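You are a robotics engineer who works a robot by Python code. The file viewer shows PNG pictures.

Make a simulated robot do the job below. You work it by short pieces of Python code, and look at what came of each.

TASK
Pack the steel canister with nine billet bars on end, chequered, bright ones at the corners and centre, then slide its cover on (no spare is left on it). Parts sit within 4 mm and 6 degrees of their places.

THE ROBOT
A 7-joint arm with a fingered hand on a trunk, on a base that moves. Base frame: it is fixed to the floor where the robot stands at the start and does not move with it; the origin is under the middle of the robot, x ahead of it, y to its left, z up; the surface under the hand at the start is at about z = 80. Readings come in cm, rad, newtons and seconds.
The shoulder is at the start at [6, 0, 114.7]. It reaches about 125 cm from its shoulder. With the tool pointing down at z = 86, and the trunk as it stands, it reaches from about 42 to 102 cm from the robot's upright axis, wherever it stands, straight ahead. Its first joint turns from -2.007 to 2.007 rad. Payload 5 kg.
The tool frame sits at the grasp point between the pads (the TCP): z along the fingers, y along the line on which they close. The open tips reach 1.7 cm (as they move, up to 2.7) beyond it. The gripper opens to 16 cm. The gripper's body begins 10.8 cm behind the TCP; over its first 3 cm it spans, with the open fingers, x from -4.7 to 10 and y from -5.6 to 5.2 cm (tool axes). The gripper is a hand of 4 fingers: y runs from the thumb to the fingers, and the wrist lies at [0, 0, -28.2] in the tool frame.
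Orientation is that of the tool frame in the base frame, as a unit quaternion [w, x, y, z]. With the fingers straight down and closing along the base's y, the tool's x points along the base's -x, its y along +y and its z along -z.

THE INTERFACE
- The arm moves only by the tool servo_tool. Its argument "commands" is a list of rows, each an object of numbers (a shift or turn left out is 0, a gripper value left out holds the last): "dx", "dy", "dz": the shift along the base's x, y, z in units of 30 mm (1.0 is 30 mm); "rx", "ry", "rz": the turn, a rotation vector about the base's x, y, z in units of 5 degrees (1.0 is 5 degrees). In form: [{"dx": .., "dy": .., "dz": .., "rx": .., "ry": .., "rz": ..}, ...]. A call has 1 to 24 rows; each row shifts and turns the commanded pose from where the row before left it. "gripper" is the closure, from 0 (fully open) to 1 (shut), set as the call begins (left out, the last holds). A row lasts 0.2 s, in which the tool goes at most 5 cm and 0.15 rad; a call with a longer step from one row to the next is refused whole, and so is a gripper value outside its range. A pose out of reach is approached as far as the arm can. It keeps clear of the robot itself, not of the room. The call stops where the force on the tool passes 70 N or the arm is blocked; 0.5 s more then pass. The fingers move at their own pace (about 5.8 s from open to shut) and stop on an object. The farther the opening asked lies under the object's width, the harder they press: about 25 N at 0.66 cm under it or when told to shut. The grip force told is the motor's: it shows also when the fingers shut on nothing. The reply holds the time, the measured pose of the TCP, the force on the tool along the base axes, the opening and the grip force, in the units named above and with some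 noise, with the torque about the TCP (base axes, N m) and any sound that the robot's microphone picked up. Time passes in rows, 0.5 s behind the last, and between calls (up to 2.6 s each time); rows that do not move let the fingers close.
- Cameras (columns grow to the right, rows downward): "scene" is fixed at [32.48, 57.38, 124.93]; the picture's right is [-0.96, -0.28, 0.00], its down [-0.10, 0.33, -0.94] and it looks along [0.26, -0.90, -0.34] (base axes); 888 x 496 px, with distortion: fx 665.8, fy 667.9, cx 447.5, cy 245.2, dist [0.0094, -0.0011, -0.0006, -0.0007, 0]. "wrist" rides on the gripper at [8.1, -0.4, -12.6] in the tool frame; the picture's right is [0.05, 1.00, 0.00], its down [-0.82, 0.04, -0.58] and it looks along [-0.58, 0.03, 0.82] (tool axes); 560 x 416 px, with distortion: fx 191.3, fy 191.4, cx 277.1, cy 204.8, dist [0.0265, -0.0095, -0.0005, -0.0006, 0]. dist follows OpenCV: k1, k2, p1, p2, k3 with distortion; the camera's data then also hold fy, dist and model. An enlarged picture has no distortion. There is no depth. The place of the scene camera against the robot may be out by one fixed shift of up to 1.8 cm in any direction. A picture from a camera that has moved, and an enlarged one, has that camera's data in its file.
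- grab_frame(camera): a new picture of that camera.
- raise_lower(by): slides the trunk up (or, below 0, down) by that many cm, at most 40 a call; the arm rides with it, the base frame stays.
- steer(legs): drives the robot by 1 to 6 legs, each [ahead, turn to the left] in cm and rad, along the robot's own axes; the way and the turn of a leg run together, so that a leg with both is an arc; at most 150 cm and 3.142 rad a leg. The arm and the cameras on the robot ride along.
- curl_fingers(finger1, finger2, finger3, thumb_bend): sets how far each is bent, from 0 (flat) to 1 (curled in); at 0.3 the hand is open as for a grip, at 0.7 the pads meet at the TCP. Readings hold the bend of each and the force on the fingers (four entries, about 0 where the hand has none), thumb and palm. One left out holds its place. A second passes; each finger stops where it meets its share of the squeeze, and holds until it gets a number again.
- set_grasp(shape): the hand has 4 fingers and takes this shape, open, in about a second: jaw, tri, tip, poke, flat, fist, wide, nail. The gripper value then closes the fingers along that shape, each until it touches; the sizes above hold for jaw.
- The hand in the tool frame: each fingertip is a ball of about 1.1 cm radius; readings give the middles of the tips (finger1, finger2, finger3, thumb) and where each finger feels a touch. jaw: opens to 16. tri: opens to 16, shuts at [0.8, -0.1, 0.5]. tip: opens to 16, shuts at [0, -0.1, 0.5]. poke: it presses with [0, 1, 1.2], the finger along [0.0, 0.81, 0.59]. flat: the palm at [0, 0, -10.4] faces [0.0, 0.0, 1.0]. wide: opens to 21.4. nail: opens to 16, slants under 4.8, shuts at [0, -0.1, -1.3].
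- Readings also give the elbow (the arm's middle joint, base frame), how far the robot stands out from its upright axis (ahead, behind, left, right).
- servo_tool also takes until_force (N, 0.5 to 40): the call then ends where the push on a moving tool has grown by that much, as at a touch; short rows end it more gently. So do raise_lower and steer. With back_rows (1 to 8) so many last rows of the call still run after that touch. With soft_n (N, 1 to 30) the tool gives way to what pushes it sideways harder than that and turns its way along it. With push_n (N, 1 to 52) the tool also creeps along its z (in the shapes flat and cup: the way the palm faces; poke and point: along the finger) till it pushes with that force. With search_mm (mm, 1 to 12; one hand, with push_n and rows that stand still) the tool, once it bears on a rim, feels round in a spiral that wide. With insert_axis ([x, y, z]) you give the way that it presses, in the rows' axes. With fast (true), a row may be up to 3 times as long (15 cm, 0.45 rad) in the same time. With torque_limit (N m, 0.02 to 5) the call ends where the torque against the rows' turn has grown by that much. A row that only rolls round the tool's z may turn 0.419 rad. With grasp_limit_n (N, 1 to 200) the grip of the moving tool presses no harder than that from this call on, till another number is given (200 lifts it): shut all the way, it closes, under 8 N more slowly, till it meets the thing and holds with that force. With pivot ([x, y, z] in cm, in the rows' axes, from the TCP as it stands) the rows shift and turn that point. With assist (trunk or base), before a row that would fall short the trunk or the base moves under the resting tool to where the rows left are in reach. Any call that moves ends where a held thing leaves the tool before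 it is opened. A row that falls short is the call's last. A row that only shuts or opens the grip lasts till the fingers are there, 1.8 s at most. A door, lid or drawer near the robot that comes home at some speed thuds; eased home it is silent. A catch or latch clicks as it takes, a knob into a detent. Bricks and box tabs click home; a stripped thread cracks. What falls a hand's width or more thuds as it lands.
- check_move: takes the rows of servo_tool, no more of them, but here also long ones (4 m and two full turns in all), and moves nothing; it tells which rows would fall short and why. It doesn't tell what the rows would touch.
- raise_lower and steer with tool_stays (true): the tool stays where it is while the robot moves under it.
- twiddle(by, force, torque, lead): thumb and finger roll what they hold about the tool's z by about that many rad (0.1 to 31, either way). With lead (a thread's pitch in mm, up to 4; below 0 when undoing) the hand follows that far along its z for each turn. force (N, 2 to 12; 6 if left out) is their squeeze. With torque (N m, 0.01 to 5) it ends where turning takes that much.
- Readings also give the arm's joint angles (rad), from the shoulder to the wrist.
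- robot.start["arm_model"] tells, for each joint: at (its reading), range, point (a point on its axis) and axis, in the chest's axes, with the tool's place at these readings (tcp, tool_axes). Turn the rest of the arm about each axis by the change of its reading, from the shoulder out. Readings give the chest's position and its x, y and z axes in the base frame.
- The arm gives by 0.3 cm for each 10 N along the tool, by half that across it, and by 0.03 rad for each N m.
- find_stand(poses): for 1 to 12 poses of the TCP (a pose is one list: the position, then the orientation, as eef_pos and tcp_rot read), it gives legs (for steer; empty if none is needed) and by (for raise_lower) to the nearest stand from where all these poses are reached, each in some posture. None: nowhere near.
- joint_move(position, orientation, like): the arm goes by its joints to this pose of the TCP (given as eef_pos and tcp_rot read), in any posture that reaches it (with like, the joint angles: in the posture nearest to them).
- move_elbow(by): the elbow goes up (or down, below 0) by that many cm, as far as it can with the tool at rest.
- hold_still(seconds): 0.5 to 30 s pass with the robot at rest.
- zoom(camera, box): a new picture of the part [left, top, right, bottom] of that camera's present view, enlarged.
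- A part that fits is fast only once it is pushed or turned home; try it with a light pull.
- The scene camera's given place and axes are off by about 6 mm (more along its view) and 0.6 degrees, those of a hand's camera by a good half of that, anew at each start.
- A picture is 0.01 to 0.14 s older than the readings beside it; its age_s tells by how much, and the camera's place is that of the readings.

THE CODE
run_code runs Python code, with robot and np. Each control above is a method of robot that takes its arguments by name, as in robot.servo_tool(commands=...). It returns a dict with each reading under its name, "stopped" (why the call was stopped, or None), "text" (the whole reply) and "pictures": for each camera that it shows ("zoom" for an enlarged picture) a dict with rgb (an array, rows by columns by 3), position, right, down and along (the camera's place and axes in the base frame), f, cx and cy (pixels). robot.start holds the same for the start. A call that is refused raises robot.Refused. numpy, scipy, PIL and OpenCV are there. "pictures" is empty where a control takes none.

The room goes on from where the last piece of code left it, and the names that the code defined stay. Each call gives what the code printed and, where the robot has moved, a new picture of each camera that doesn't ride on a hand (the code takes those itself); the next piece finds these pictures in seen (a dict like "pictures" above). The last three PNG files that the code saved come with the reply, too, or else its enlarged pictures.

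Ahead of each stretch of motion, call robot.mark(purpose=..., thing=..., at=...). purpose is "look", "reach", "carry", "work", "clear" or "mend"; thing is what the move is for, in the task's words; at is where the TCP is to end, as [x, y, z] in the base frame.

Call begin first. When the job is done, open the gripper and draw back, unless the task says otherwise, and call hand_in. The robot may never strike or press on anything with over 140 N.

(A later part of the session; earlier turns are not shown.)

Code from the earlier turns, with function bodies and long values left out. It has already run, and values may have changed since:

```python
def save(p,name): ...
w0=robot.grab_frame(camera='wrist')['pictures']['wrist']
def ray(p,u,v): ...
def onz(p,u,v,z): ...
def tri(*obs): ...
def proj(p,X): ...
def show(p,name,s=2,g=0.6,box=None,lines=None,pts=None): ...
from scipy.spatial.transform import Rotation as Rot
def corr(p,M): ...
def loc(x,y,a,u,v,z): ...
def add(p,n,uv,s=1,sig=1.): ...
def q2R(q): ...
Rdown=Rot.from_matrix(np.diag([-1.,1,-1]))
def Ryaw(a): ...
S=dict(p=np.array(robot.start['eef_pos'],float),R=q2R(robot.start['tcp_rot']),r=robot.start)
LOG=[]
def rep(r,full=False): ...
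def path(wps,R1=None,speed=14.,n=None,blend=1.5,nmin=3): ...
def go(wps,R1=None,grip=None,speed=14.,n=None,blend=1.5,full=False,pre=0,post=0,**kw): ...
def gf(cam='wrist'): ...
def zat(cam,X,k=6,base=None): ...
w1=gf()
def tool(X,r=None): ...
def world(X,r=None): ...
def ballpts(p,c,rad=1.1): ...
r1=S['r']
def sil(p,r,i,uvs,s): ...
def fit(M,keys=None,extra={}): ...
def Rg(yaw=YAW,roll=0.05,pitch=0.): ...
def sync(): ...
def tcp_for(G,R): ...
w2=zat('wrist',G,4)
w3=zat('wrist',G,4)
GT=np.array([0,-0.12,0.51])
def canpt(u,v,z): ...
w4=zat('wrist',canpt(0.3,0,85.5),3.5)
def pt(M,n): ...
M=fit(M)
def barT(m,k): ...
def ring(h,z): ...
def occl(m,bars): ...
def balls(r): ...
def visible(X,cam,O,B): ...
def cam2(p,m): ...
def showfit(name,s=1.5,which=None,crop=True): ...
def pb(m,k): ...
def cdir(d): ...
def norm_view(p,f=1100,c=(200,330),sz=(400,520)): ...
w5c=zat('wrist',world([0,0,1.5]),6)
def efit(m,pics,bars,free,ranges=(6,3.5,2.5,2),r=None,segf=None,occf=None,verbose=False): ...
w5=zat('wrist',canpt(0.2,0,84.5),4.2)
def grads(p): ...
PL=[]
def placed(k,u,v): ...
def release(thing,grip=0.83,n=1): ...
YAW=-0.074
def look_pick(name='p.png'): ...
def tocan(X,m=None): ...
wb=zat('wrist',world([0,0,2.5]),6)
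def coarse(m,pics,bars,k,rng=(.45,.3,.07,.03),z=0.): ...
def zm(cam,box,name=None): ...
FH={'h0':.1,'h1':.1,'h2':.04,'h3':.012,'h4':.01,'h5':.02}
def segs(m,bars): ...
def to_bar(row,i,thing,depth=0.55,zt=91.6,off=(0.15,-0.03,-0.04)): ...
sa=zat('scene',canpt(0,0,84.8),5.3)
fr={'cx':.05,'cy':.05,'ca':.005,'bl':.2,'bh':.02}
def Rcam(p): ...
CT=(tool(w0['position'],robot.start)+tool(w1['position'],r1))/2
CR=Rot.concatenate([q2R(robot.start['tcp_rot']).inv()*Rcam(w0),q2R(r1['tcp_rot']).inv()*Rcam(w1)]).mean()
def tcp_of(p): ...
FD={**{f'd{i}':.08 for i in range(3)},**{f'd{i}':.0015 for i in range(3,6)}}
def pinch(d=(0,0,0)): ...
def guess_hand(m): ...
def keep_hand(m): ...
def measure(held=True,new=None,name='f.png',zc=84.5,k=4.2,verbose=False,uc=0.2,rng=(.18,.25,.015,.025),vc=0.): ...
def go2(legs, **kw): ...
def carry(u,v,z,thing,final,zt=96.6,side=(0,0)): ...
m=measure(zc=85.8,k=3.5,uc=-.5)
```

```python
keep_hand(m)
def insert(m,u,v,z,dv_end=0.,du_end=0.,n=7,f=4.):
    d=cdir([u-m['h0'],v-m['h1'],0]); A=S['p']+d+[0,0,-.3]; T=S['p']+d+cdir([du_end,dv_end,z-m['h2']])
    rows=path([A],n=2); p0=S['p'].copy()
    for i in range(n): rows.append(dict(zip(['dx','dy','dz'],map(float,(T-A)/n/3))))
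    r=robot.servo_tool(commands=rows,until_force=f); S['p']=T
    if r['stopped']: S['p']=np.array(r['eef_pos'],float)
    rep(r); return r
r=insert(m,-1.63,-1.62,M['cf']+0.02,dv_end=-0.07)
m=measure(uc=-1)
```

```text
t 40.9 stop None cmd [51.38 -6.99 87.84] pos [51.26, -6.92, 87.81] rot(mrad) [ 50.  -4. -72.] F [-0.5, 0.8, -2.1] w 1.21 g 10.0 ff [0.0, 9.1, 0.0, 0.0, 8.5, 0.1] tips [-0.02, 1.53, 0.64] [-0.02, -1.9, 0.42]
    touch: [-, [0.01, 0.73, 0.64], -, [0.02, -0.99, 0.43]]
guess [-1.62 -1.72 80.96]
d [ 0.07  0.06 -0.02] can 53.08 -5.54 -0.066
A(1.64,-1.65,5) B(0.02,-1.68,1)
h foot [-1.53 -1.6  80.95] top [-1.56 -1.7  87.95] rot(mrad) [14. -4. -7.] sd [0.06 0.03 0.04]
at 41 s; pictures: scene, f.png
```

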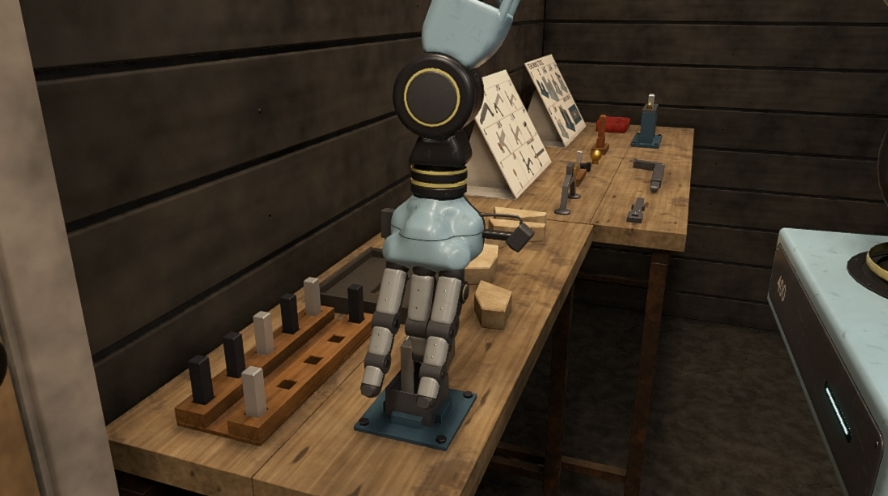

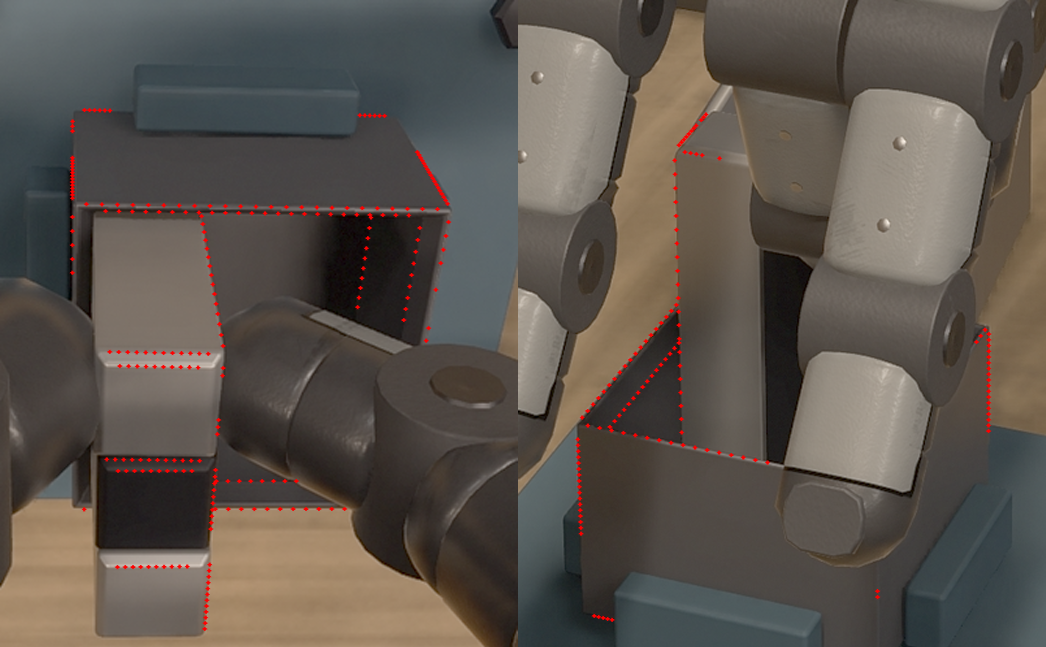

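```python
release('bright billet bar'); placed('C',-1.6,-1.65)
m=measure(False,['C'],uc=-1)
```

```text
t 42.6 stop None cmd [51.38 -6.99 87.84] pos [51.25, -6.92, 87.81] rot(mrad) [ 48.  -4. -72.] F [-1.2, -0.8, -0.5] w 2.73 g 0.1 ff [0.0, 0.0, 0.0, 0.0, 0.0, 0.1] tips [0.01, 2.43, 0.64] [0.02, -2.68, 0.42]
    mean force: [-0.18, 0.03, -0.45]
d [ 0.06  0.06 -0.03] can 53.07 -5.53 -0.067
A(1.64,-1.65,5) B(0.02,-1.67,-3) C(-1.63,-1.62,-2)
at 43 s; pictures: scene, f.png
```

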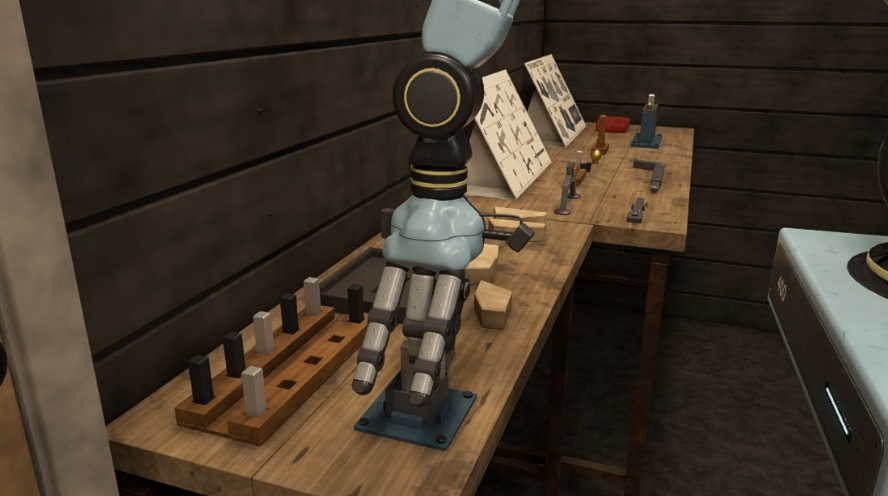

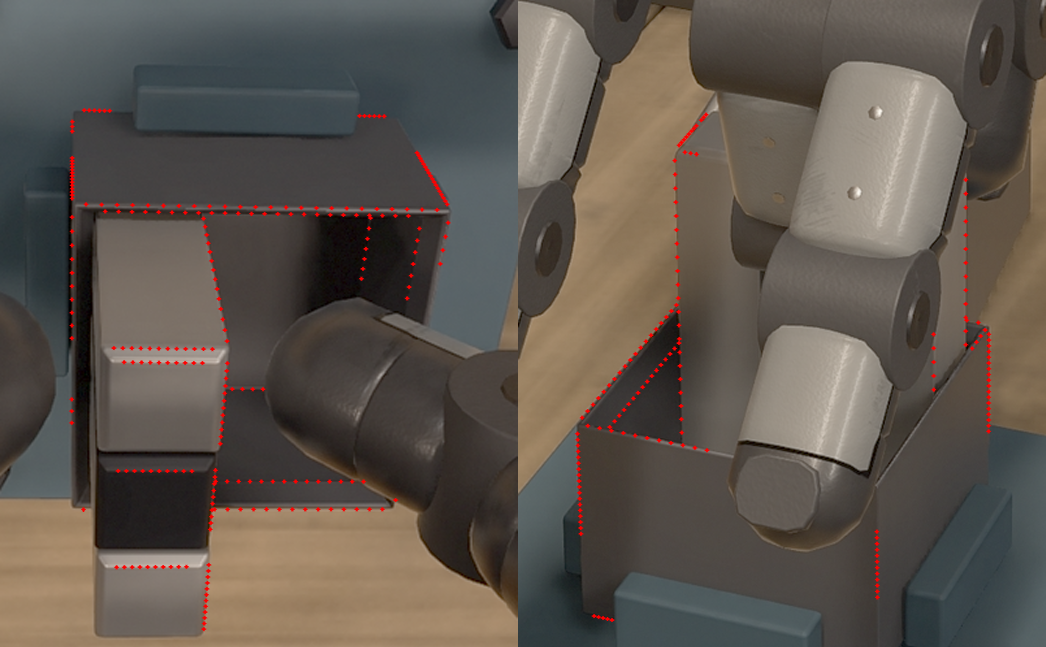

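```python
M.update(C0=-1.63,C1=-1.62,cy=-5.53,ca=-0.068)
to_bar(0,0,'dark billet bar',depth=0.47,off=(0.2,-0.03,-0.04)); look_pick()
```

```text
t 46.3 stop None cmd [ 67.77 -21.35  87.47] pos [67.63, -21.43, 87.48] rot(mrad) [ 48.  -4. -72.] F [0.4, 0.4, 0.3] w 2.73 g 0.0 ff [0.1, 0.0, 0.0, 0.0, 0.0, 0.0] tips [0.01, 2.43, 0.64] [0.02, -2.68, 0.42]
grasp err [ 0.06 -0.11 -0.03]
at 46 s; pictures: scene, p.png
```

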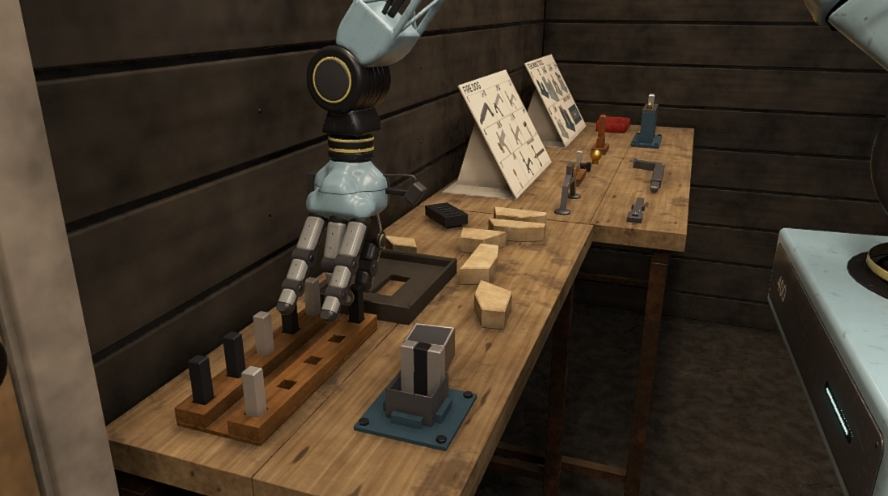

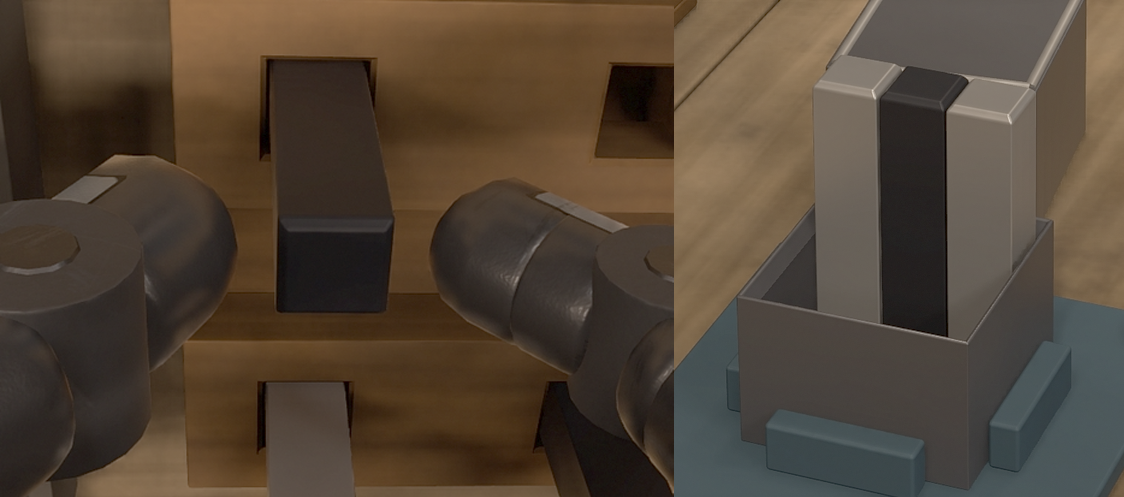

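```python
pinch((0,0.03,0))
carry(1.15,0.4,83.5,'dark billet bar',(1.65,-0.04,82.85),side=(-.1,.4))
m=measure(zc=85.5,k=4,uc=0.3)
```

```text
t 48.2 stop None cmd [ 67.77 -21.32  87.47] pos [67.74, -21.31, 87.49] rot(mrad) [ 48.  -4. -72.] F [0.9, 0.1, 1.6] w 1.28 g 11.0 ff [0.0, 8.6, 0.0, 0.1, 8.6, 0.0] tips [0.01, 1.49, 0.58] [0.0, -1.91, 0.38]
    mean force: [-0.17, -0.42, -0.09]
    touch: [-, [-0.01, 0.84, 0.45], -, [0.04, -0.76, 0.37]]
t 53.0 stop None cmd [54.46 -5.11 90.48] pos [54.46, -4.9, 90.46] rot(mrad) [ 48.  -4. -72.] F [0.0, 0.2, -1.3] w 1.16 g 10.5 ff [0.0, 8.4, 0.1, 0.0, 8.4, 0.0] tips [0.03, 1.57, 0.6] [0.0, -1.91, 0.38]
    touch: [-, [0.03, 0.8, 0.55], -, [0.02, -0.82, 0.56]]
guess [ 1.15  0.4  83.5 ]
d [-0.01  0.07 -0.01] can 53.08 -5.52 -0.069
A(1.65,-1.63,-4) B(0.01,-1.64,3) C(-1.63,-1.62,-6)
h foot [ 1.31  0.39 83.49] top [ 1.35  0.55 90.49] rot(mrad) [-23.   5.   1.] sd [0.01 0.01 0.01]
at 53 s; pictures: scene, f.png
```

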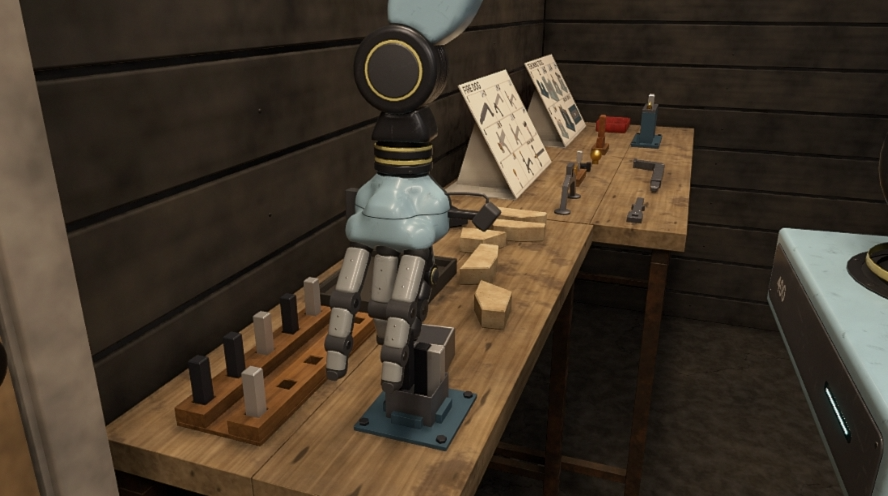

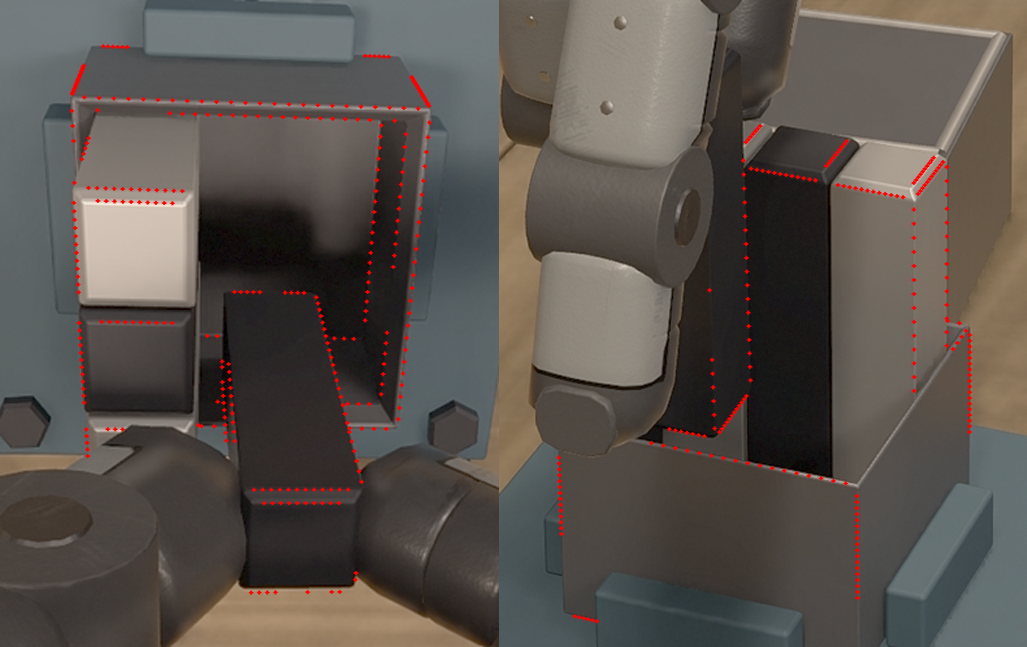

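```python
m['h4']=-0.003; keep_hand(m)
def aim(m,u,v,z,tilt=(-.005,0.,0.),gain=(1,1,1)):
    t,R=barT(m,'h'); dr=cdir((np.array(tilt)-[m['h3'],m['h4'],m['h5']])*gain); dR=Rot.from_rotvec(dr)
    return canpt(u,v,z)+(t-loc(M['cx'],M['cy'],M['ca'],m['h0'],m['h1'],m['h2']))+dR.apply(S['p']-t), dR*S['R']
T,R1=aim(m,1.64,-0.04,82.84,gain=(1,0,0))
r=go([T],R1,n=4)
m=measure(zc=85.5,k=4.5,uc=0.5); print('thumb bottom',world(r['fingertips'][3])[2]-1.3)
```

```text
t 54.1 stop None cmd [54.74 -5.69 89.82] pos [54.67, -5.65, 90.04] rot(mrad) [ 64.  -4. -70.] F [-0.9, 0.0, 3.1] w 1.17 g 9.9 ff [0.0, 9.4, 0.0, 0.1, 14.2, 0.0] tips [0.03, 1.57, 0.6] [-0.03, -1.74, 0.47]
    touch: [-, [0.04, 0.78, 0.51], -, [0.14, -1.23, 1.02]]
guess [ 1.64 -0.03 82.84]
d [-0.05  0.1  -0.  ] can 53.08 -5.52 -0.069
A(1.66,-1.68,3) B(0.01,-1.66,8) C(-1.62,-1.64,-1)
h foot [ 1.6  -0.04 82.83] top [ 1.67  0.03 89.83] rot(mrad) [-10.  10.  -3.] sd [0.02 0.02 0.03]
thumb bottom 88.15955481307749
at 54 s; pictures: scene, f.png
```

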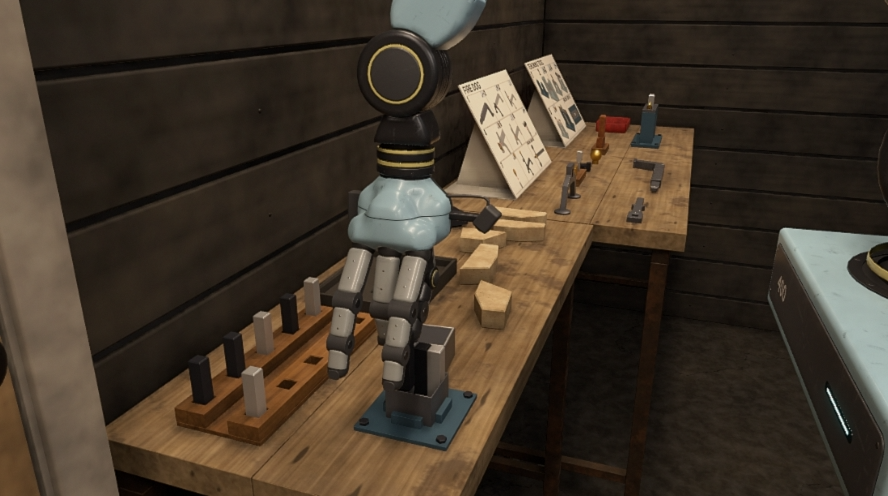

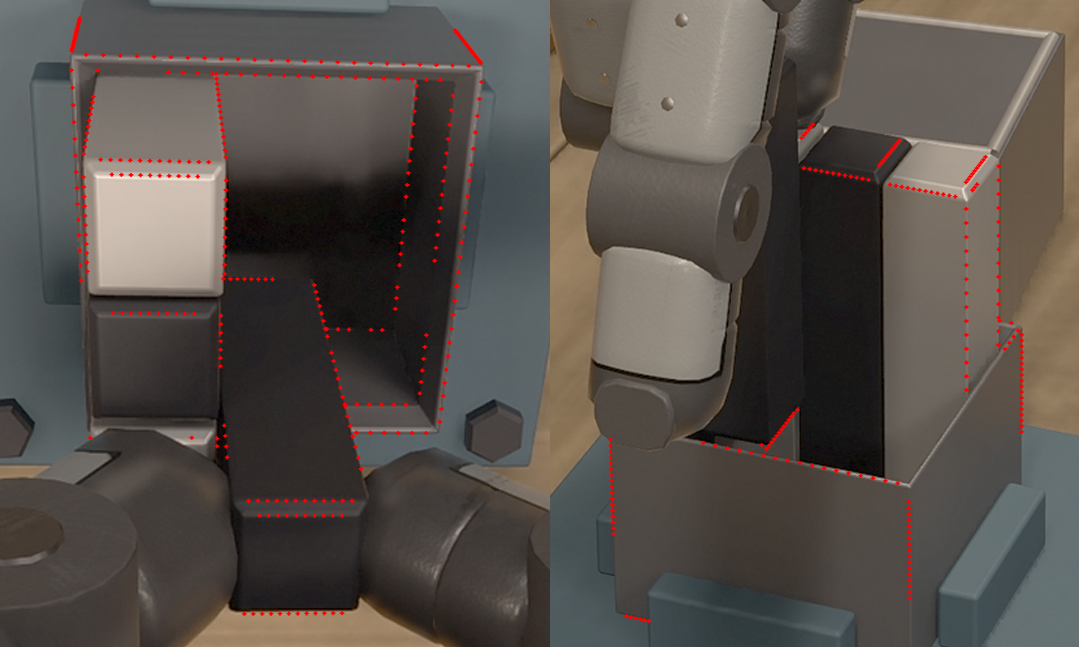

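```python
r=go([S['p']+cdir([0.02,0.,0.25])],n=1,post=2)
m=measure(zc=85.5,k=4.5,uc=0.5,name=None)
```

```text
t 55.0 stop None cmd [54.76 -5.69 90.07] pos [54.53, -5.63, 90.07] rot(mrad) [ 66.  -4. -70.] F [-0.3, -0.2, -0.9] w 1.12 g 10.2 ff [0.0, 8.7, 0.1, 0.0, 8.4, 0.0] tips [0.03, 1.57, 0.6] [-0.03, -1.74, 0.47]
    mean force: [0.2, 0.2, -1.67]
    touch: [-, [0.06, 0.82, 0.67], -, [-0.02, -0.77, 0.48]]
guess [ 1.66 -0.03 83.09]
d [ 0.02  0.07 -0.  ] can 53.07 -5.49 -0.069
A(1.65,-1.65,1) B(0.04,-1.67,-4) C(-1.62,-1.64,-4)
h foot [ 1.49 -0.06 83.06] top [ 1.54 -0.07 90.06] rot(mrad) [1. 8. 1.] sd [0.01 0.02 0.02]
at 55 s; pictures: scene, 233_zoom.png, 234_zoom.png, 235_zoom.png
```

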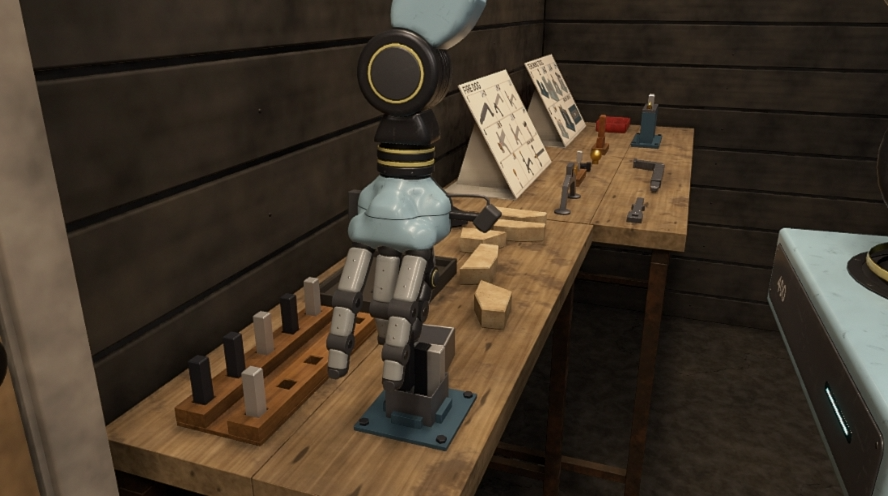

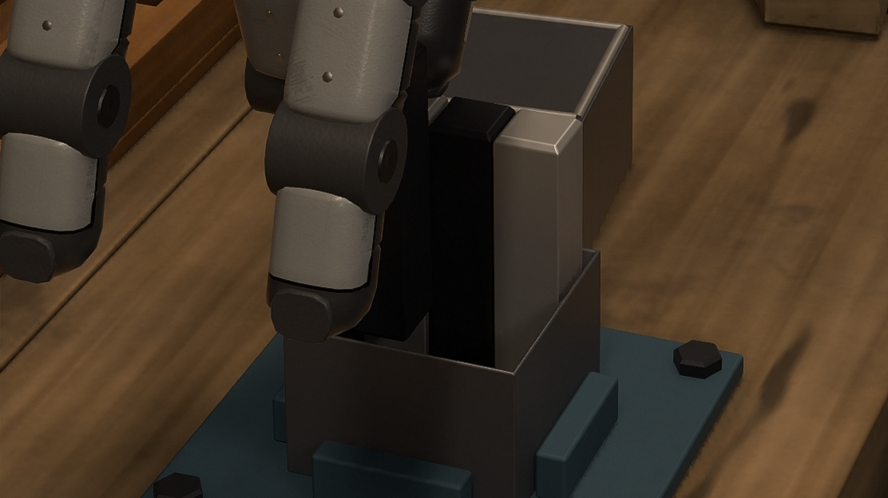

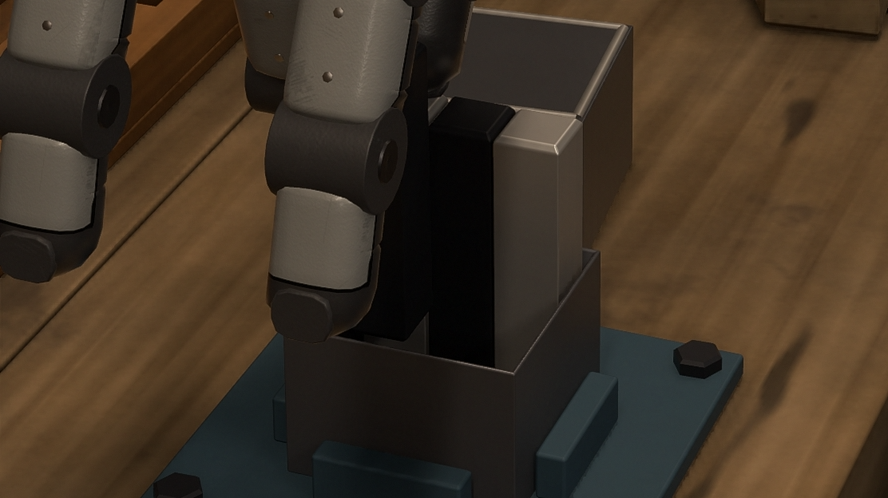

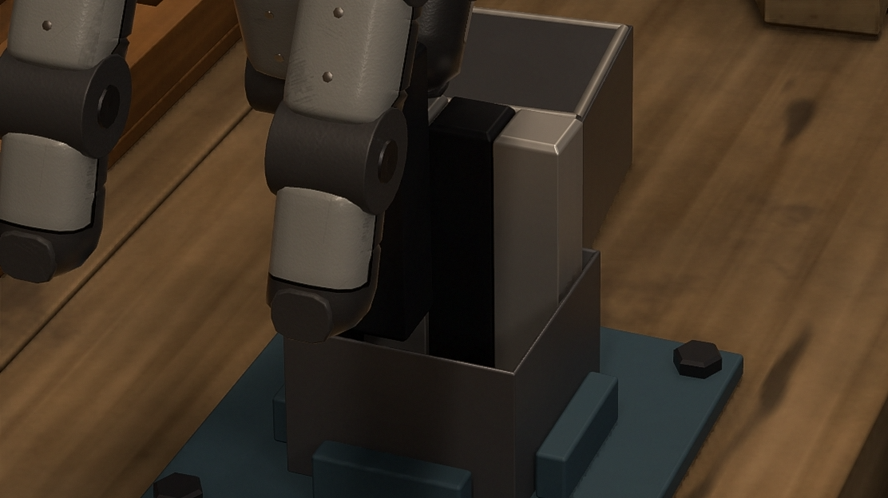

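```python
r=go([S['p']+cdir([0.15,0.,0.])],n=1,post=1)
m=measure(zc=85.5,k=4.5,uc=0.5,name=None)
if abs(m['h0']-1.64)<0.07 and abs(m['h1']+0.04)<.08:
    release('dark billet bar',grip=0.85); placed('D',m['h0'],m['h1'])
    m=measure(False,['D'],zc=85.5,k=4.5,uc=0.3)
else: showfit('f.png')
```

```text
t 55.6 stop None cmd [54.91 -5.7  90.07] pos [54.79, -5.62, 90.04] rot(mrad) [ 66.  -4. -70.] F [0.3, 1.0, -1.9] w 1.12 g 10.1 ff [0.1, 8.7, 0.0, 0.0, 8.6, 0.0] tips [0.03, 1.57, 0.6] [-0.03, -1.74, 0.47]
    touch: [-, [-0.01, 0.84, 0.6], -, [-0.04, -0.77, 0.49]]
guess [ 1.81 -0.03 83.09]
d [ 0.06  0.06 -0.04] can 53.07 -5.51 -0.069
A(1.65,-1.64,2) B(0.04,-1.66,-1) C(-1.62,-1.63,-6)
h foot [ 1.71 -0.06 83.1 ] top [ 1.74 -0.03 90.1 ] rot(mrad) [-5.  5.  0.] sd [0.01 0.02 0.02]
at 56 s; pictures: scene, f.png
```

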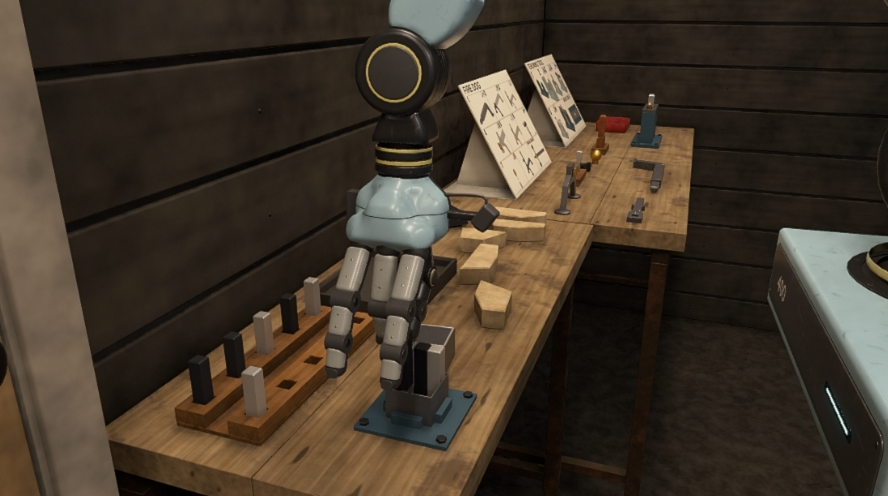

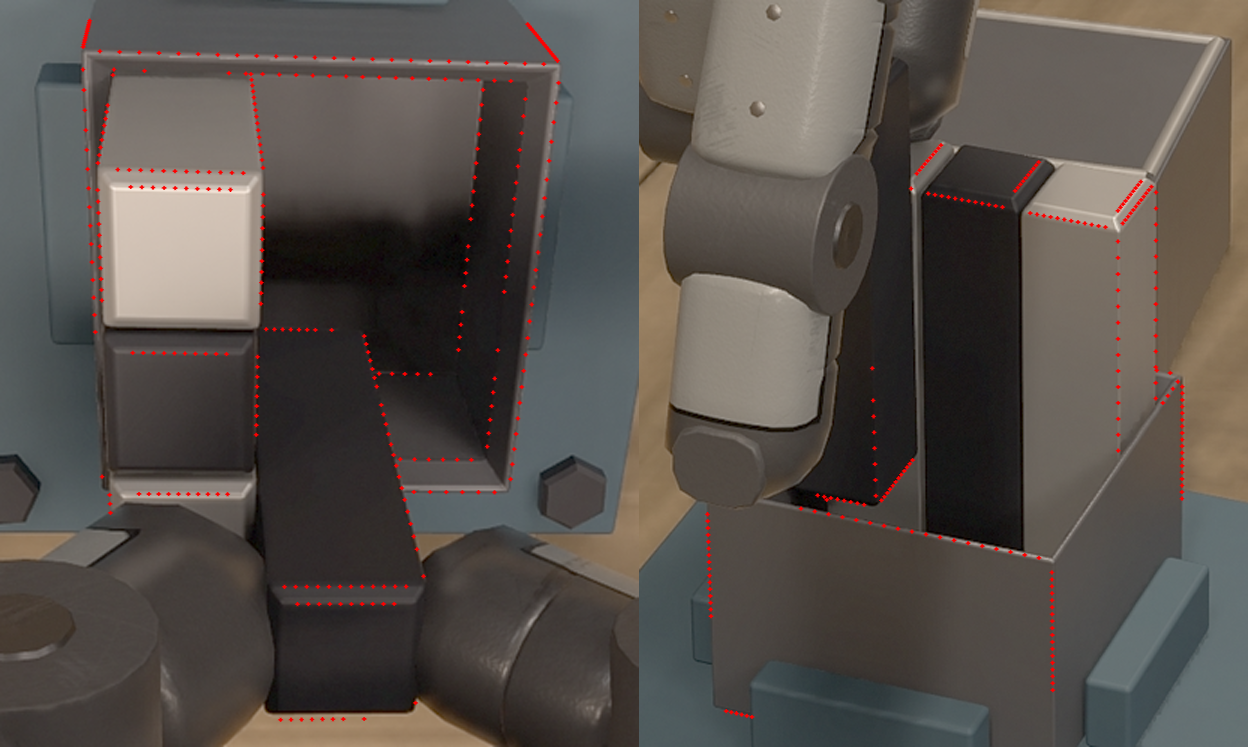

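```python
release('dark billet bar',grip=0.85); placed('D',1.63,-0.03)
m=measure(False,['D'],zc=85.5,k=4.5,uc=0.3)
```

```text
t 57.1 stop None cmd [54.91 -5.7  90.07] pos [54.79, -5.63, 90.08] rot(mrad) [ 66.  -4. -70.] F [-0.1, 0.1, 0.4] w 2.35 g 0.0 ff [0.0, 0.0, 0.0, 0.0, 0.0, 0.0] tips [-0.03, 2.11, 0.51] [-0.01, -2.46, 0.39]
    mean force: [-0.2, -0.03, -0.41]
d [ 0.05  0.07 -0.06] can 53.07 -5.52 -0.069
A(1.66,-1.61,4) B(0.04,-1.65,4) C(-1.63,-1.63,-2) D(1.68,0.03,-2)
at 57 s; pictures: scene, f.png
```

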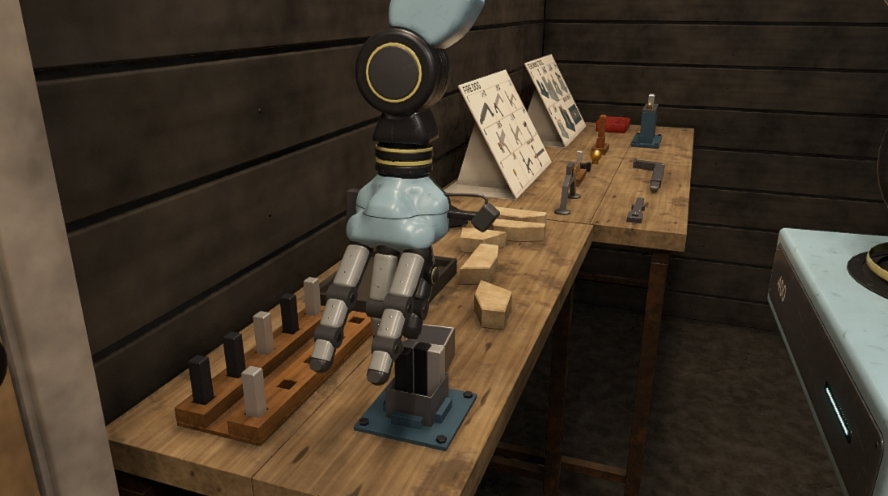

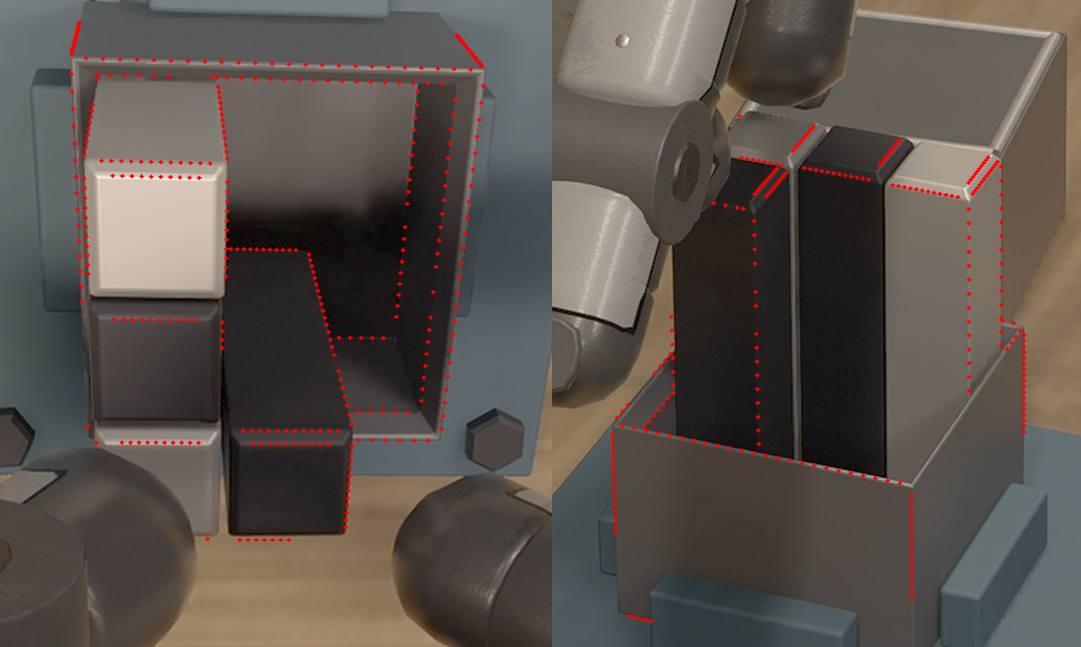

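```python
def survey(tilt=(),zc=85.5,k=4.5,uc=0.3,name=None):
    m=measure(False,None,name=None,zc=zc,k=k,uc=uc)
    fr={**FD}
    for b in PL: fr.update({b+'0':.06,b+'1':.06,b+'5':.02,b+'3':.02 if b in tilt else .002,b+'4':.02 if b in tilt else .002})
    m=efit(m,S['pics'],PL,fr,ranges=(4,3,2))
    for b in tilt: pb(m,b)
    if name: showfit(name,1.3)
    return m
M.update(D0=1.66,D1=0.04)
m=survey(('A','D')); show(zat('wrist',canpt(0.8,-.5,87),6),'a.png',1.5,0.45)
to_bar(0,4,'bright billet bar',depth=0.45,off=(0.18,-0.03,-0.04)); look_pick()
```

```text
d [ 0.05  0.06 -0.06] can 53.07 -5.52 -0.069
A(1.66,-1.64,-1) B(0.04,-1.66,4) C(-1.63,-1.63,-0) D(1.67,0.03,-0)
A foot [ 1.66 -1.64 80.94] top [ 1.66 -1.62 87.94] rot(mrad) [-2.  1.  5.] sd [0.06 0.05 0.  ]
D foot [ 1.66  0.03 80.94] top [ 1.67  0.03 87.94] rot(mrad) [-0.  1. -1.] sd [0.01 0.02 0.  ]
t 60.0 stop None cmd [69.28  2.54 87.49] pos [69.24, 2.64, 87.52] rot(mrad) [ 48.   0. -72.] F [0.1, 0.3, -0.1] w 2.68 g 0.0 ff [0.0, 0.0, 0.1, 0.0, 0.1, 0.1] tips [-0.01, 2.39, 0.57] [0.03, -2.62, 0.43]
grasp err [ 0.14  0.07 -0.01]
at 60 s; pictures: scene, a.png, p.png
```

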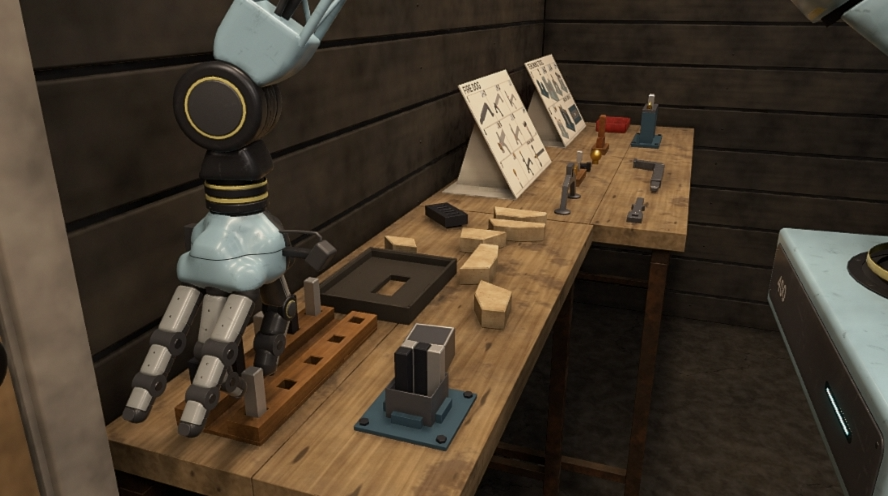

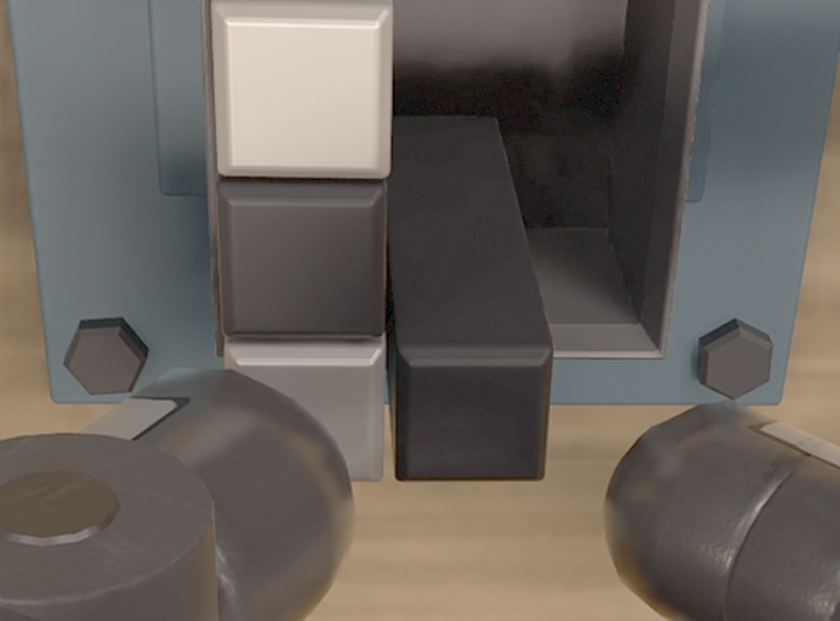

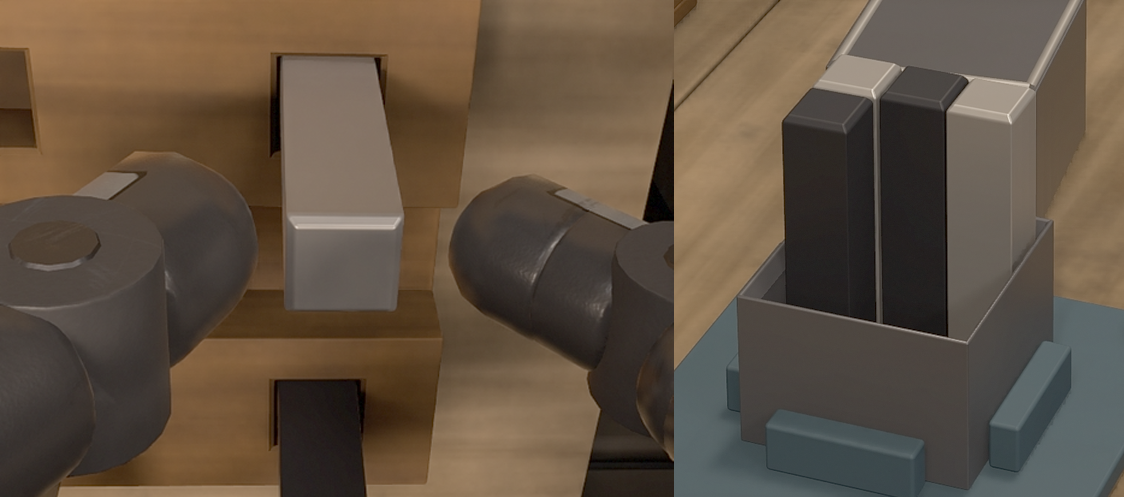

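```python
M.update(D1=0.03,B0=0.035,A0=1.655,A1=-1.645,B1=-1.66,C1=-1.63,cy=-5.52)
pinch((0,-0.08,0))
carry(-0.55,0.4,83.6,'bright billet bar',(0.04,-0.04,83.05),side=(-.3,.4))
m=measure(zc=85.5,k=4,uc=0.)
```

```text
t 61.9 stop None cmd [69.28  2.46 87.49] pos [69.23, 2.56, 87.49] rot(mrad) [ 48.  -2. -72.] F [0.0, 0.3, -0.3] w 1.16 g 10.5 ff [0.0, 8.8, 0.0, 0.0, 8.8, 0.0] tips [-0.01, 1.58, 0.6] [-0.02, -1.8, 0.43]
    mean force: [-0.34, 0.25, -0.29]
    touch: [-, [0.01, 0.7, 0.67], -, [0.03, -0.77, 0.51]]
t 66.7 stop None cmd [52.74 -5.1  90.6 ] pos [52.6, -5.1, 90.62] rot(mrad) [ 50.  -2. -72.] F [-1.0, -0.4, -1.6] w 1.16 g 10.2 ff [0.0, 8.8, 0.1, 0.0, 8.7, 0.1] tips [-0.01, 1.58, 0.6] [-0.02, -1.8, 0.43]
    touch: [-, [-0.03, 0.75, 0.59], -, [-0.1, -0.76, 0.52]]
guess [-0.55  0.4  83.6 ]
d [ 0.   -0.11  0.01] can 53.07 -5.51 -0.07
A(1.65,-1.64,0) B(0.04,-1.65,-1) C(-1.63,-1.62,-5) D(1.61,0.07,-4)
h foot [-0.51  0.35 83.63] top [-0.51  0.48 90.63] rot(mrad) [-18.  -0.   2.] sd [0.01 0.01 0.02]
at 67 s; pictures: scene, f.png
```

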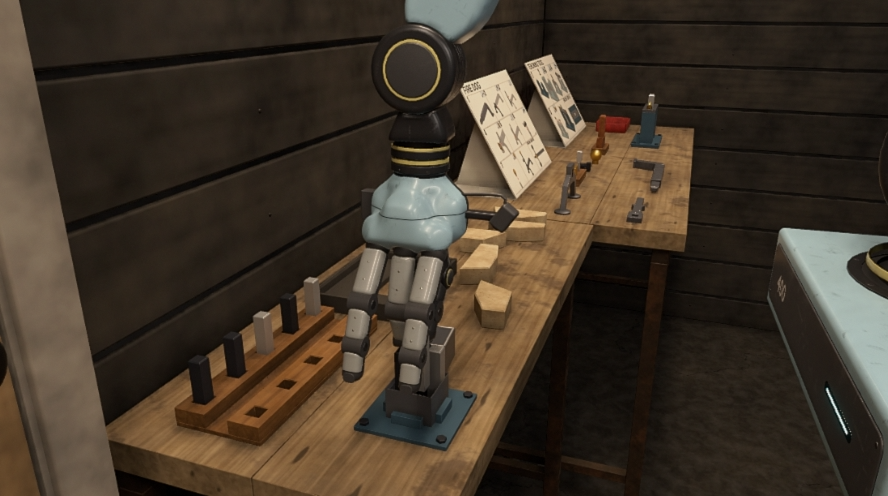

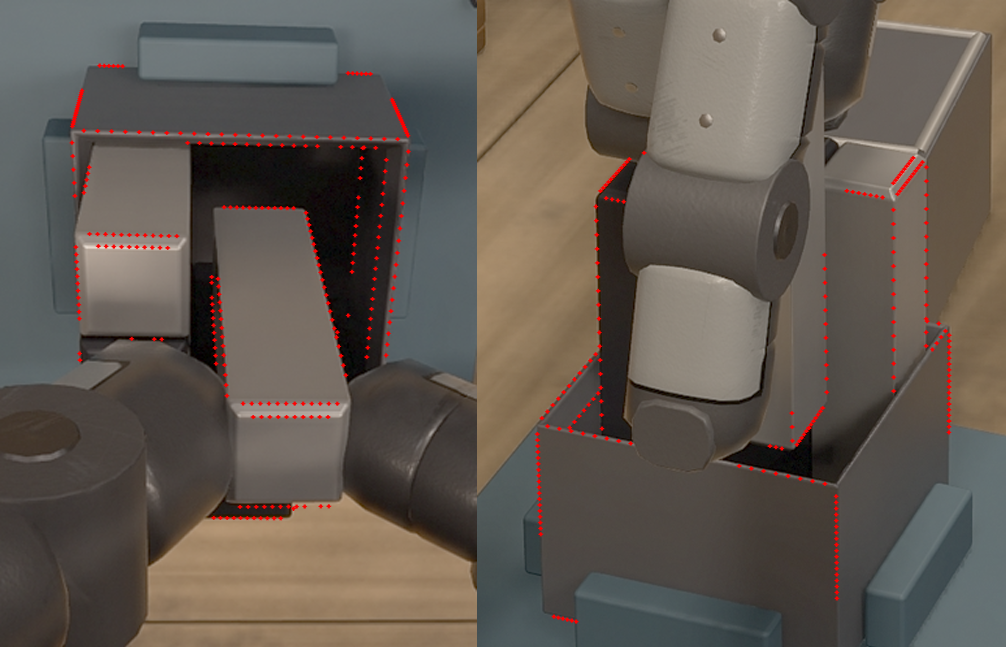

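```python
keep_hand(m)
T,R1=aim(m,0.04,-0.08,83.07,tilt=(-.007,0,0),gain=(1,0,0))
r=go([T],R1,n=4,post=2)
m=measure(zc=85.5,k=4.5,uc=0.)
```

```text
t 68.0 stop None cmd [53.25 -5.64 90.03] pos [53.18, -5.62, 89.99] rot(mrad) [ 56.   0. -72.] F [0.8, 0.1, -1.9] w 1.16 g 10.0 ff [0.0, 8.8, 0.0, 0.0, 8.8, 0.1] tips [-0.01, 1.58, 0.6] [-0.02, -1.8, 0.43]
    mean force: [0.15, 0.08, -1.0]
    touch: [-, [0.06, 0.78, 0.64], -, [0.0, -0.77, 0.53]]
guess [ 0.04 -0.07 83.07]
d [ 0.01  0.07 -0.08] can 53.07 -5.51 -0.07
A(1.66,-1.65,0) B(0.04,-1.66,2) C(-1.62,-1.63,-5) D(1.63,0.03,6)
h foot [ 0.03 -0.09 83.12] top [ 0.06 -0.04 90.12] rot(mrad) [-8.  4.  1.] sd [0.01 0.02 0.03]
at 68 s; pictures: scene, f.png
```

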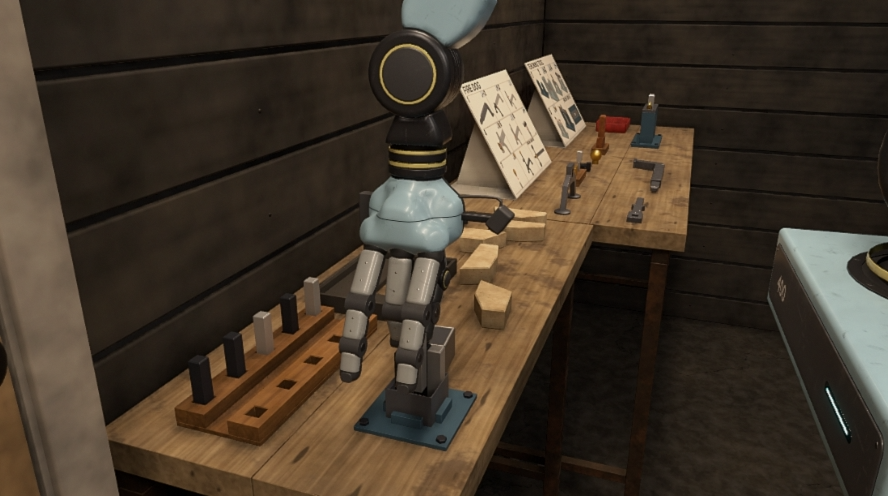

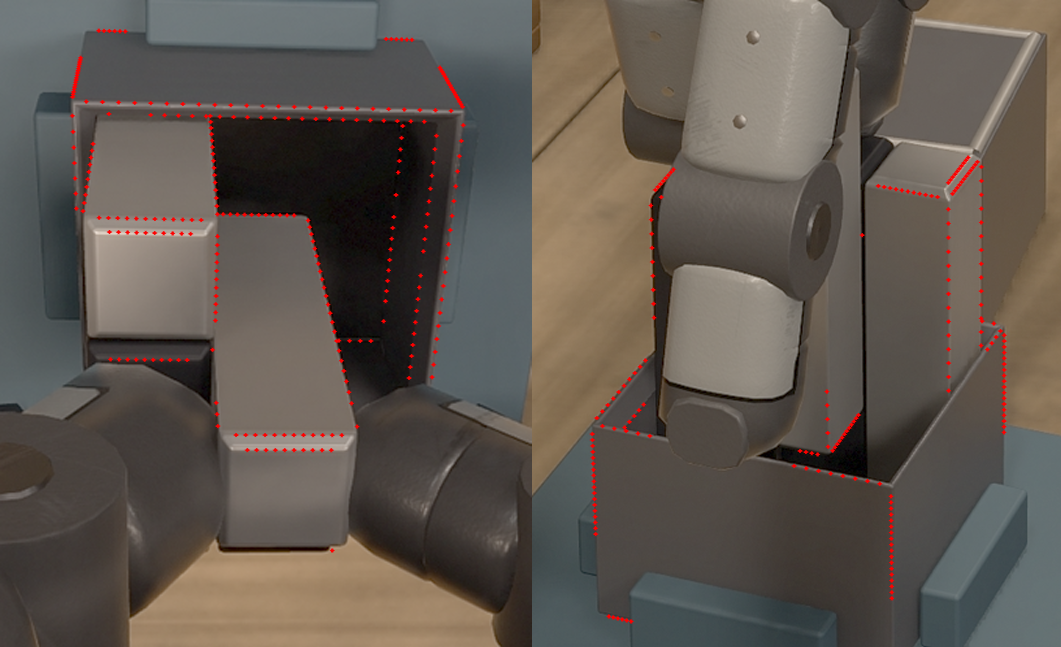

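```python
release('bright billet bar',grip=0.85); placed('E',0.0,-0.03)
m=measure(False,['E'],zc=85.5,k=4.5,uc=0.)
```

```text
t 69.5 stop None cmd [53.25 -5.64 90.03] pos [53.19, -5.63, 89.98] rot(mrad) [ 56.   0. -72.] F [0.2, 0.1, 0.1] w 2.36 g 0.0 ff [0.0, 0.1, 0.0, 0.1, 0.0, 0.1] tips [-0.1, 2.23, 0.7] [0.01, -2.4, 0.38]
    mean force: [-0.06, 0.22, -0.32]
d [-0.01  0.08 -0.09] can 53.06 -5.49 -0.07
A(1.62,-1.65,4) B(0.04,-1.66,-2) C(-1.62,-1.63,-5) D(1.67,0.03,5) E(0.08,-0.04,-7)
at 70 s; pictures: scene, f.png
```

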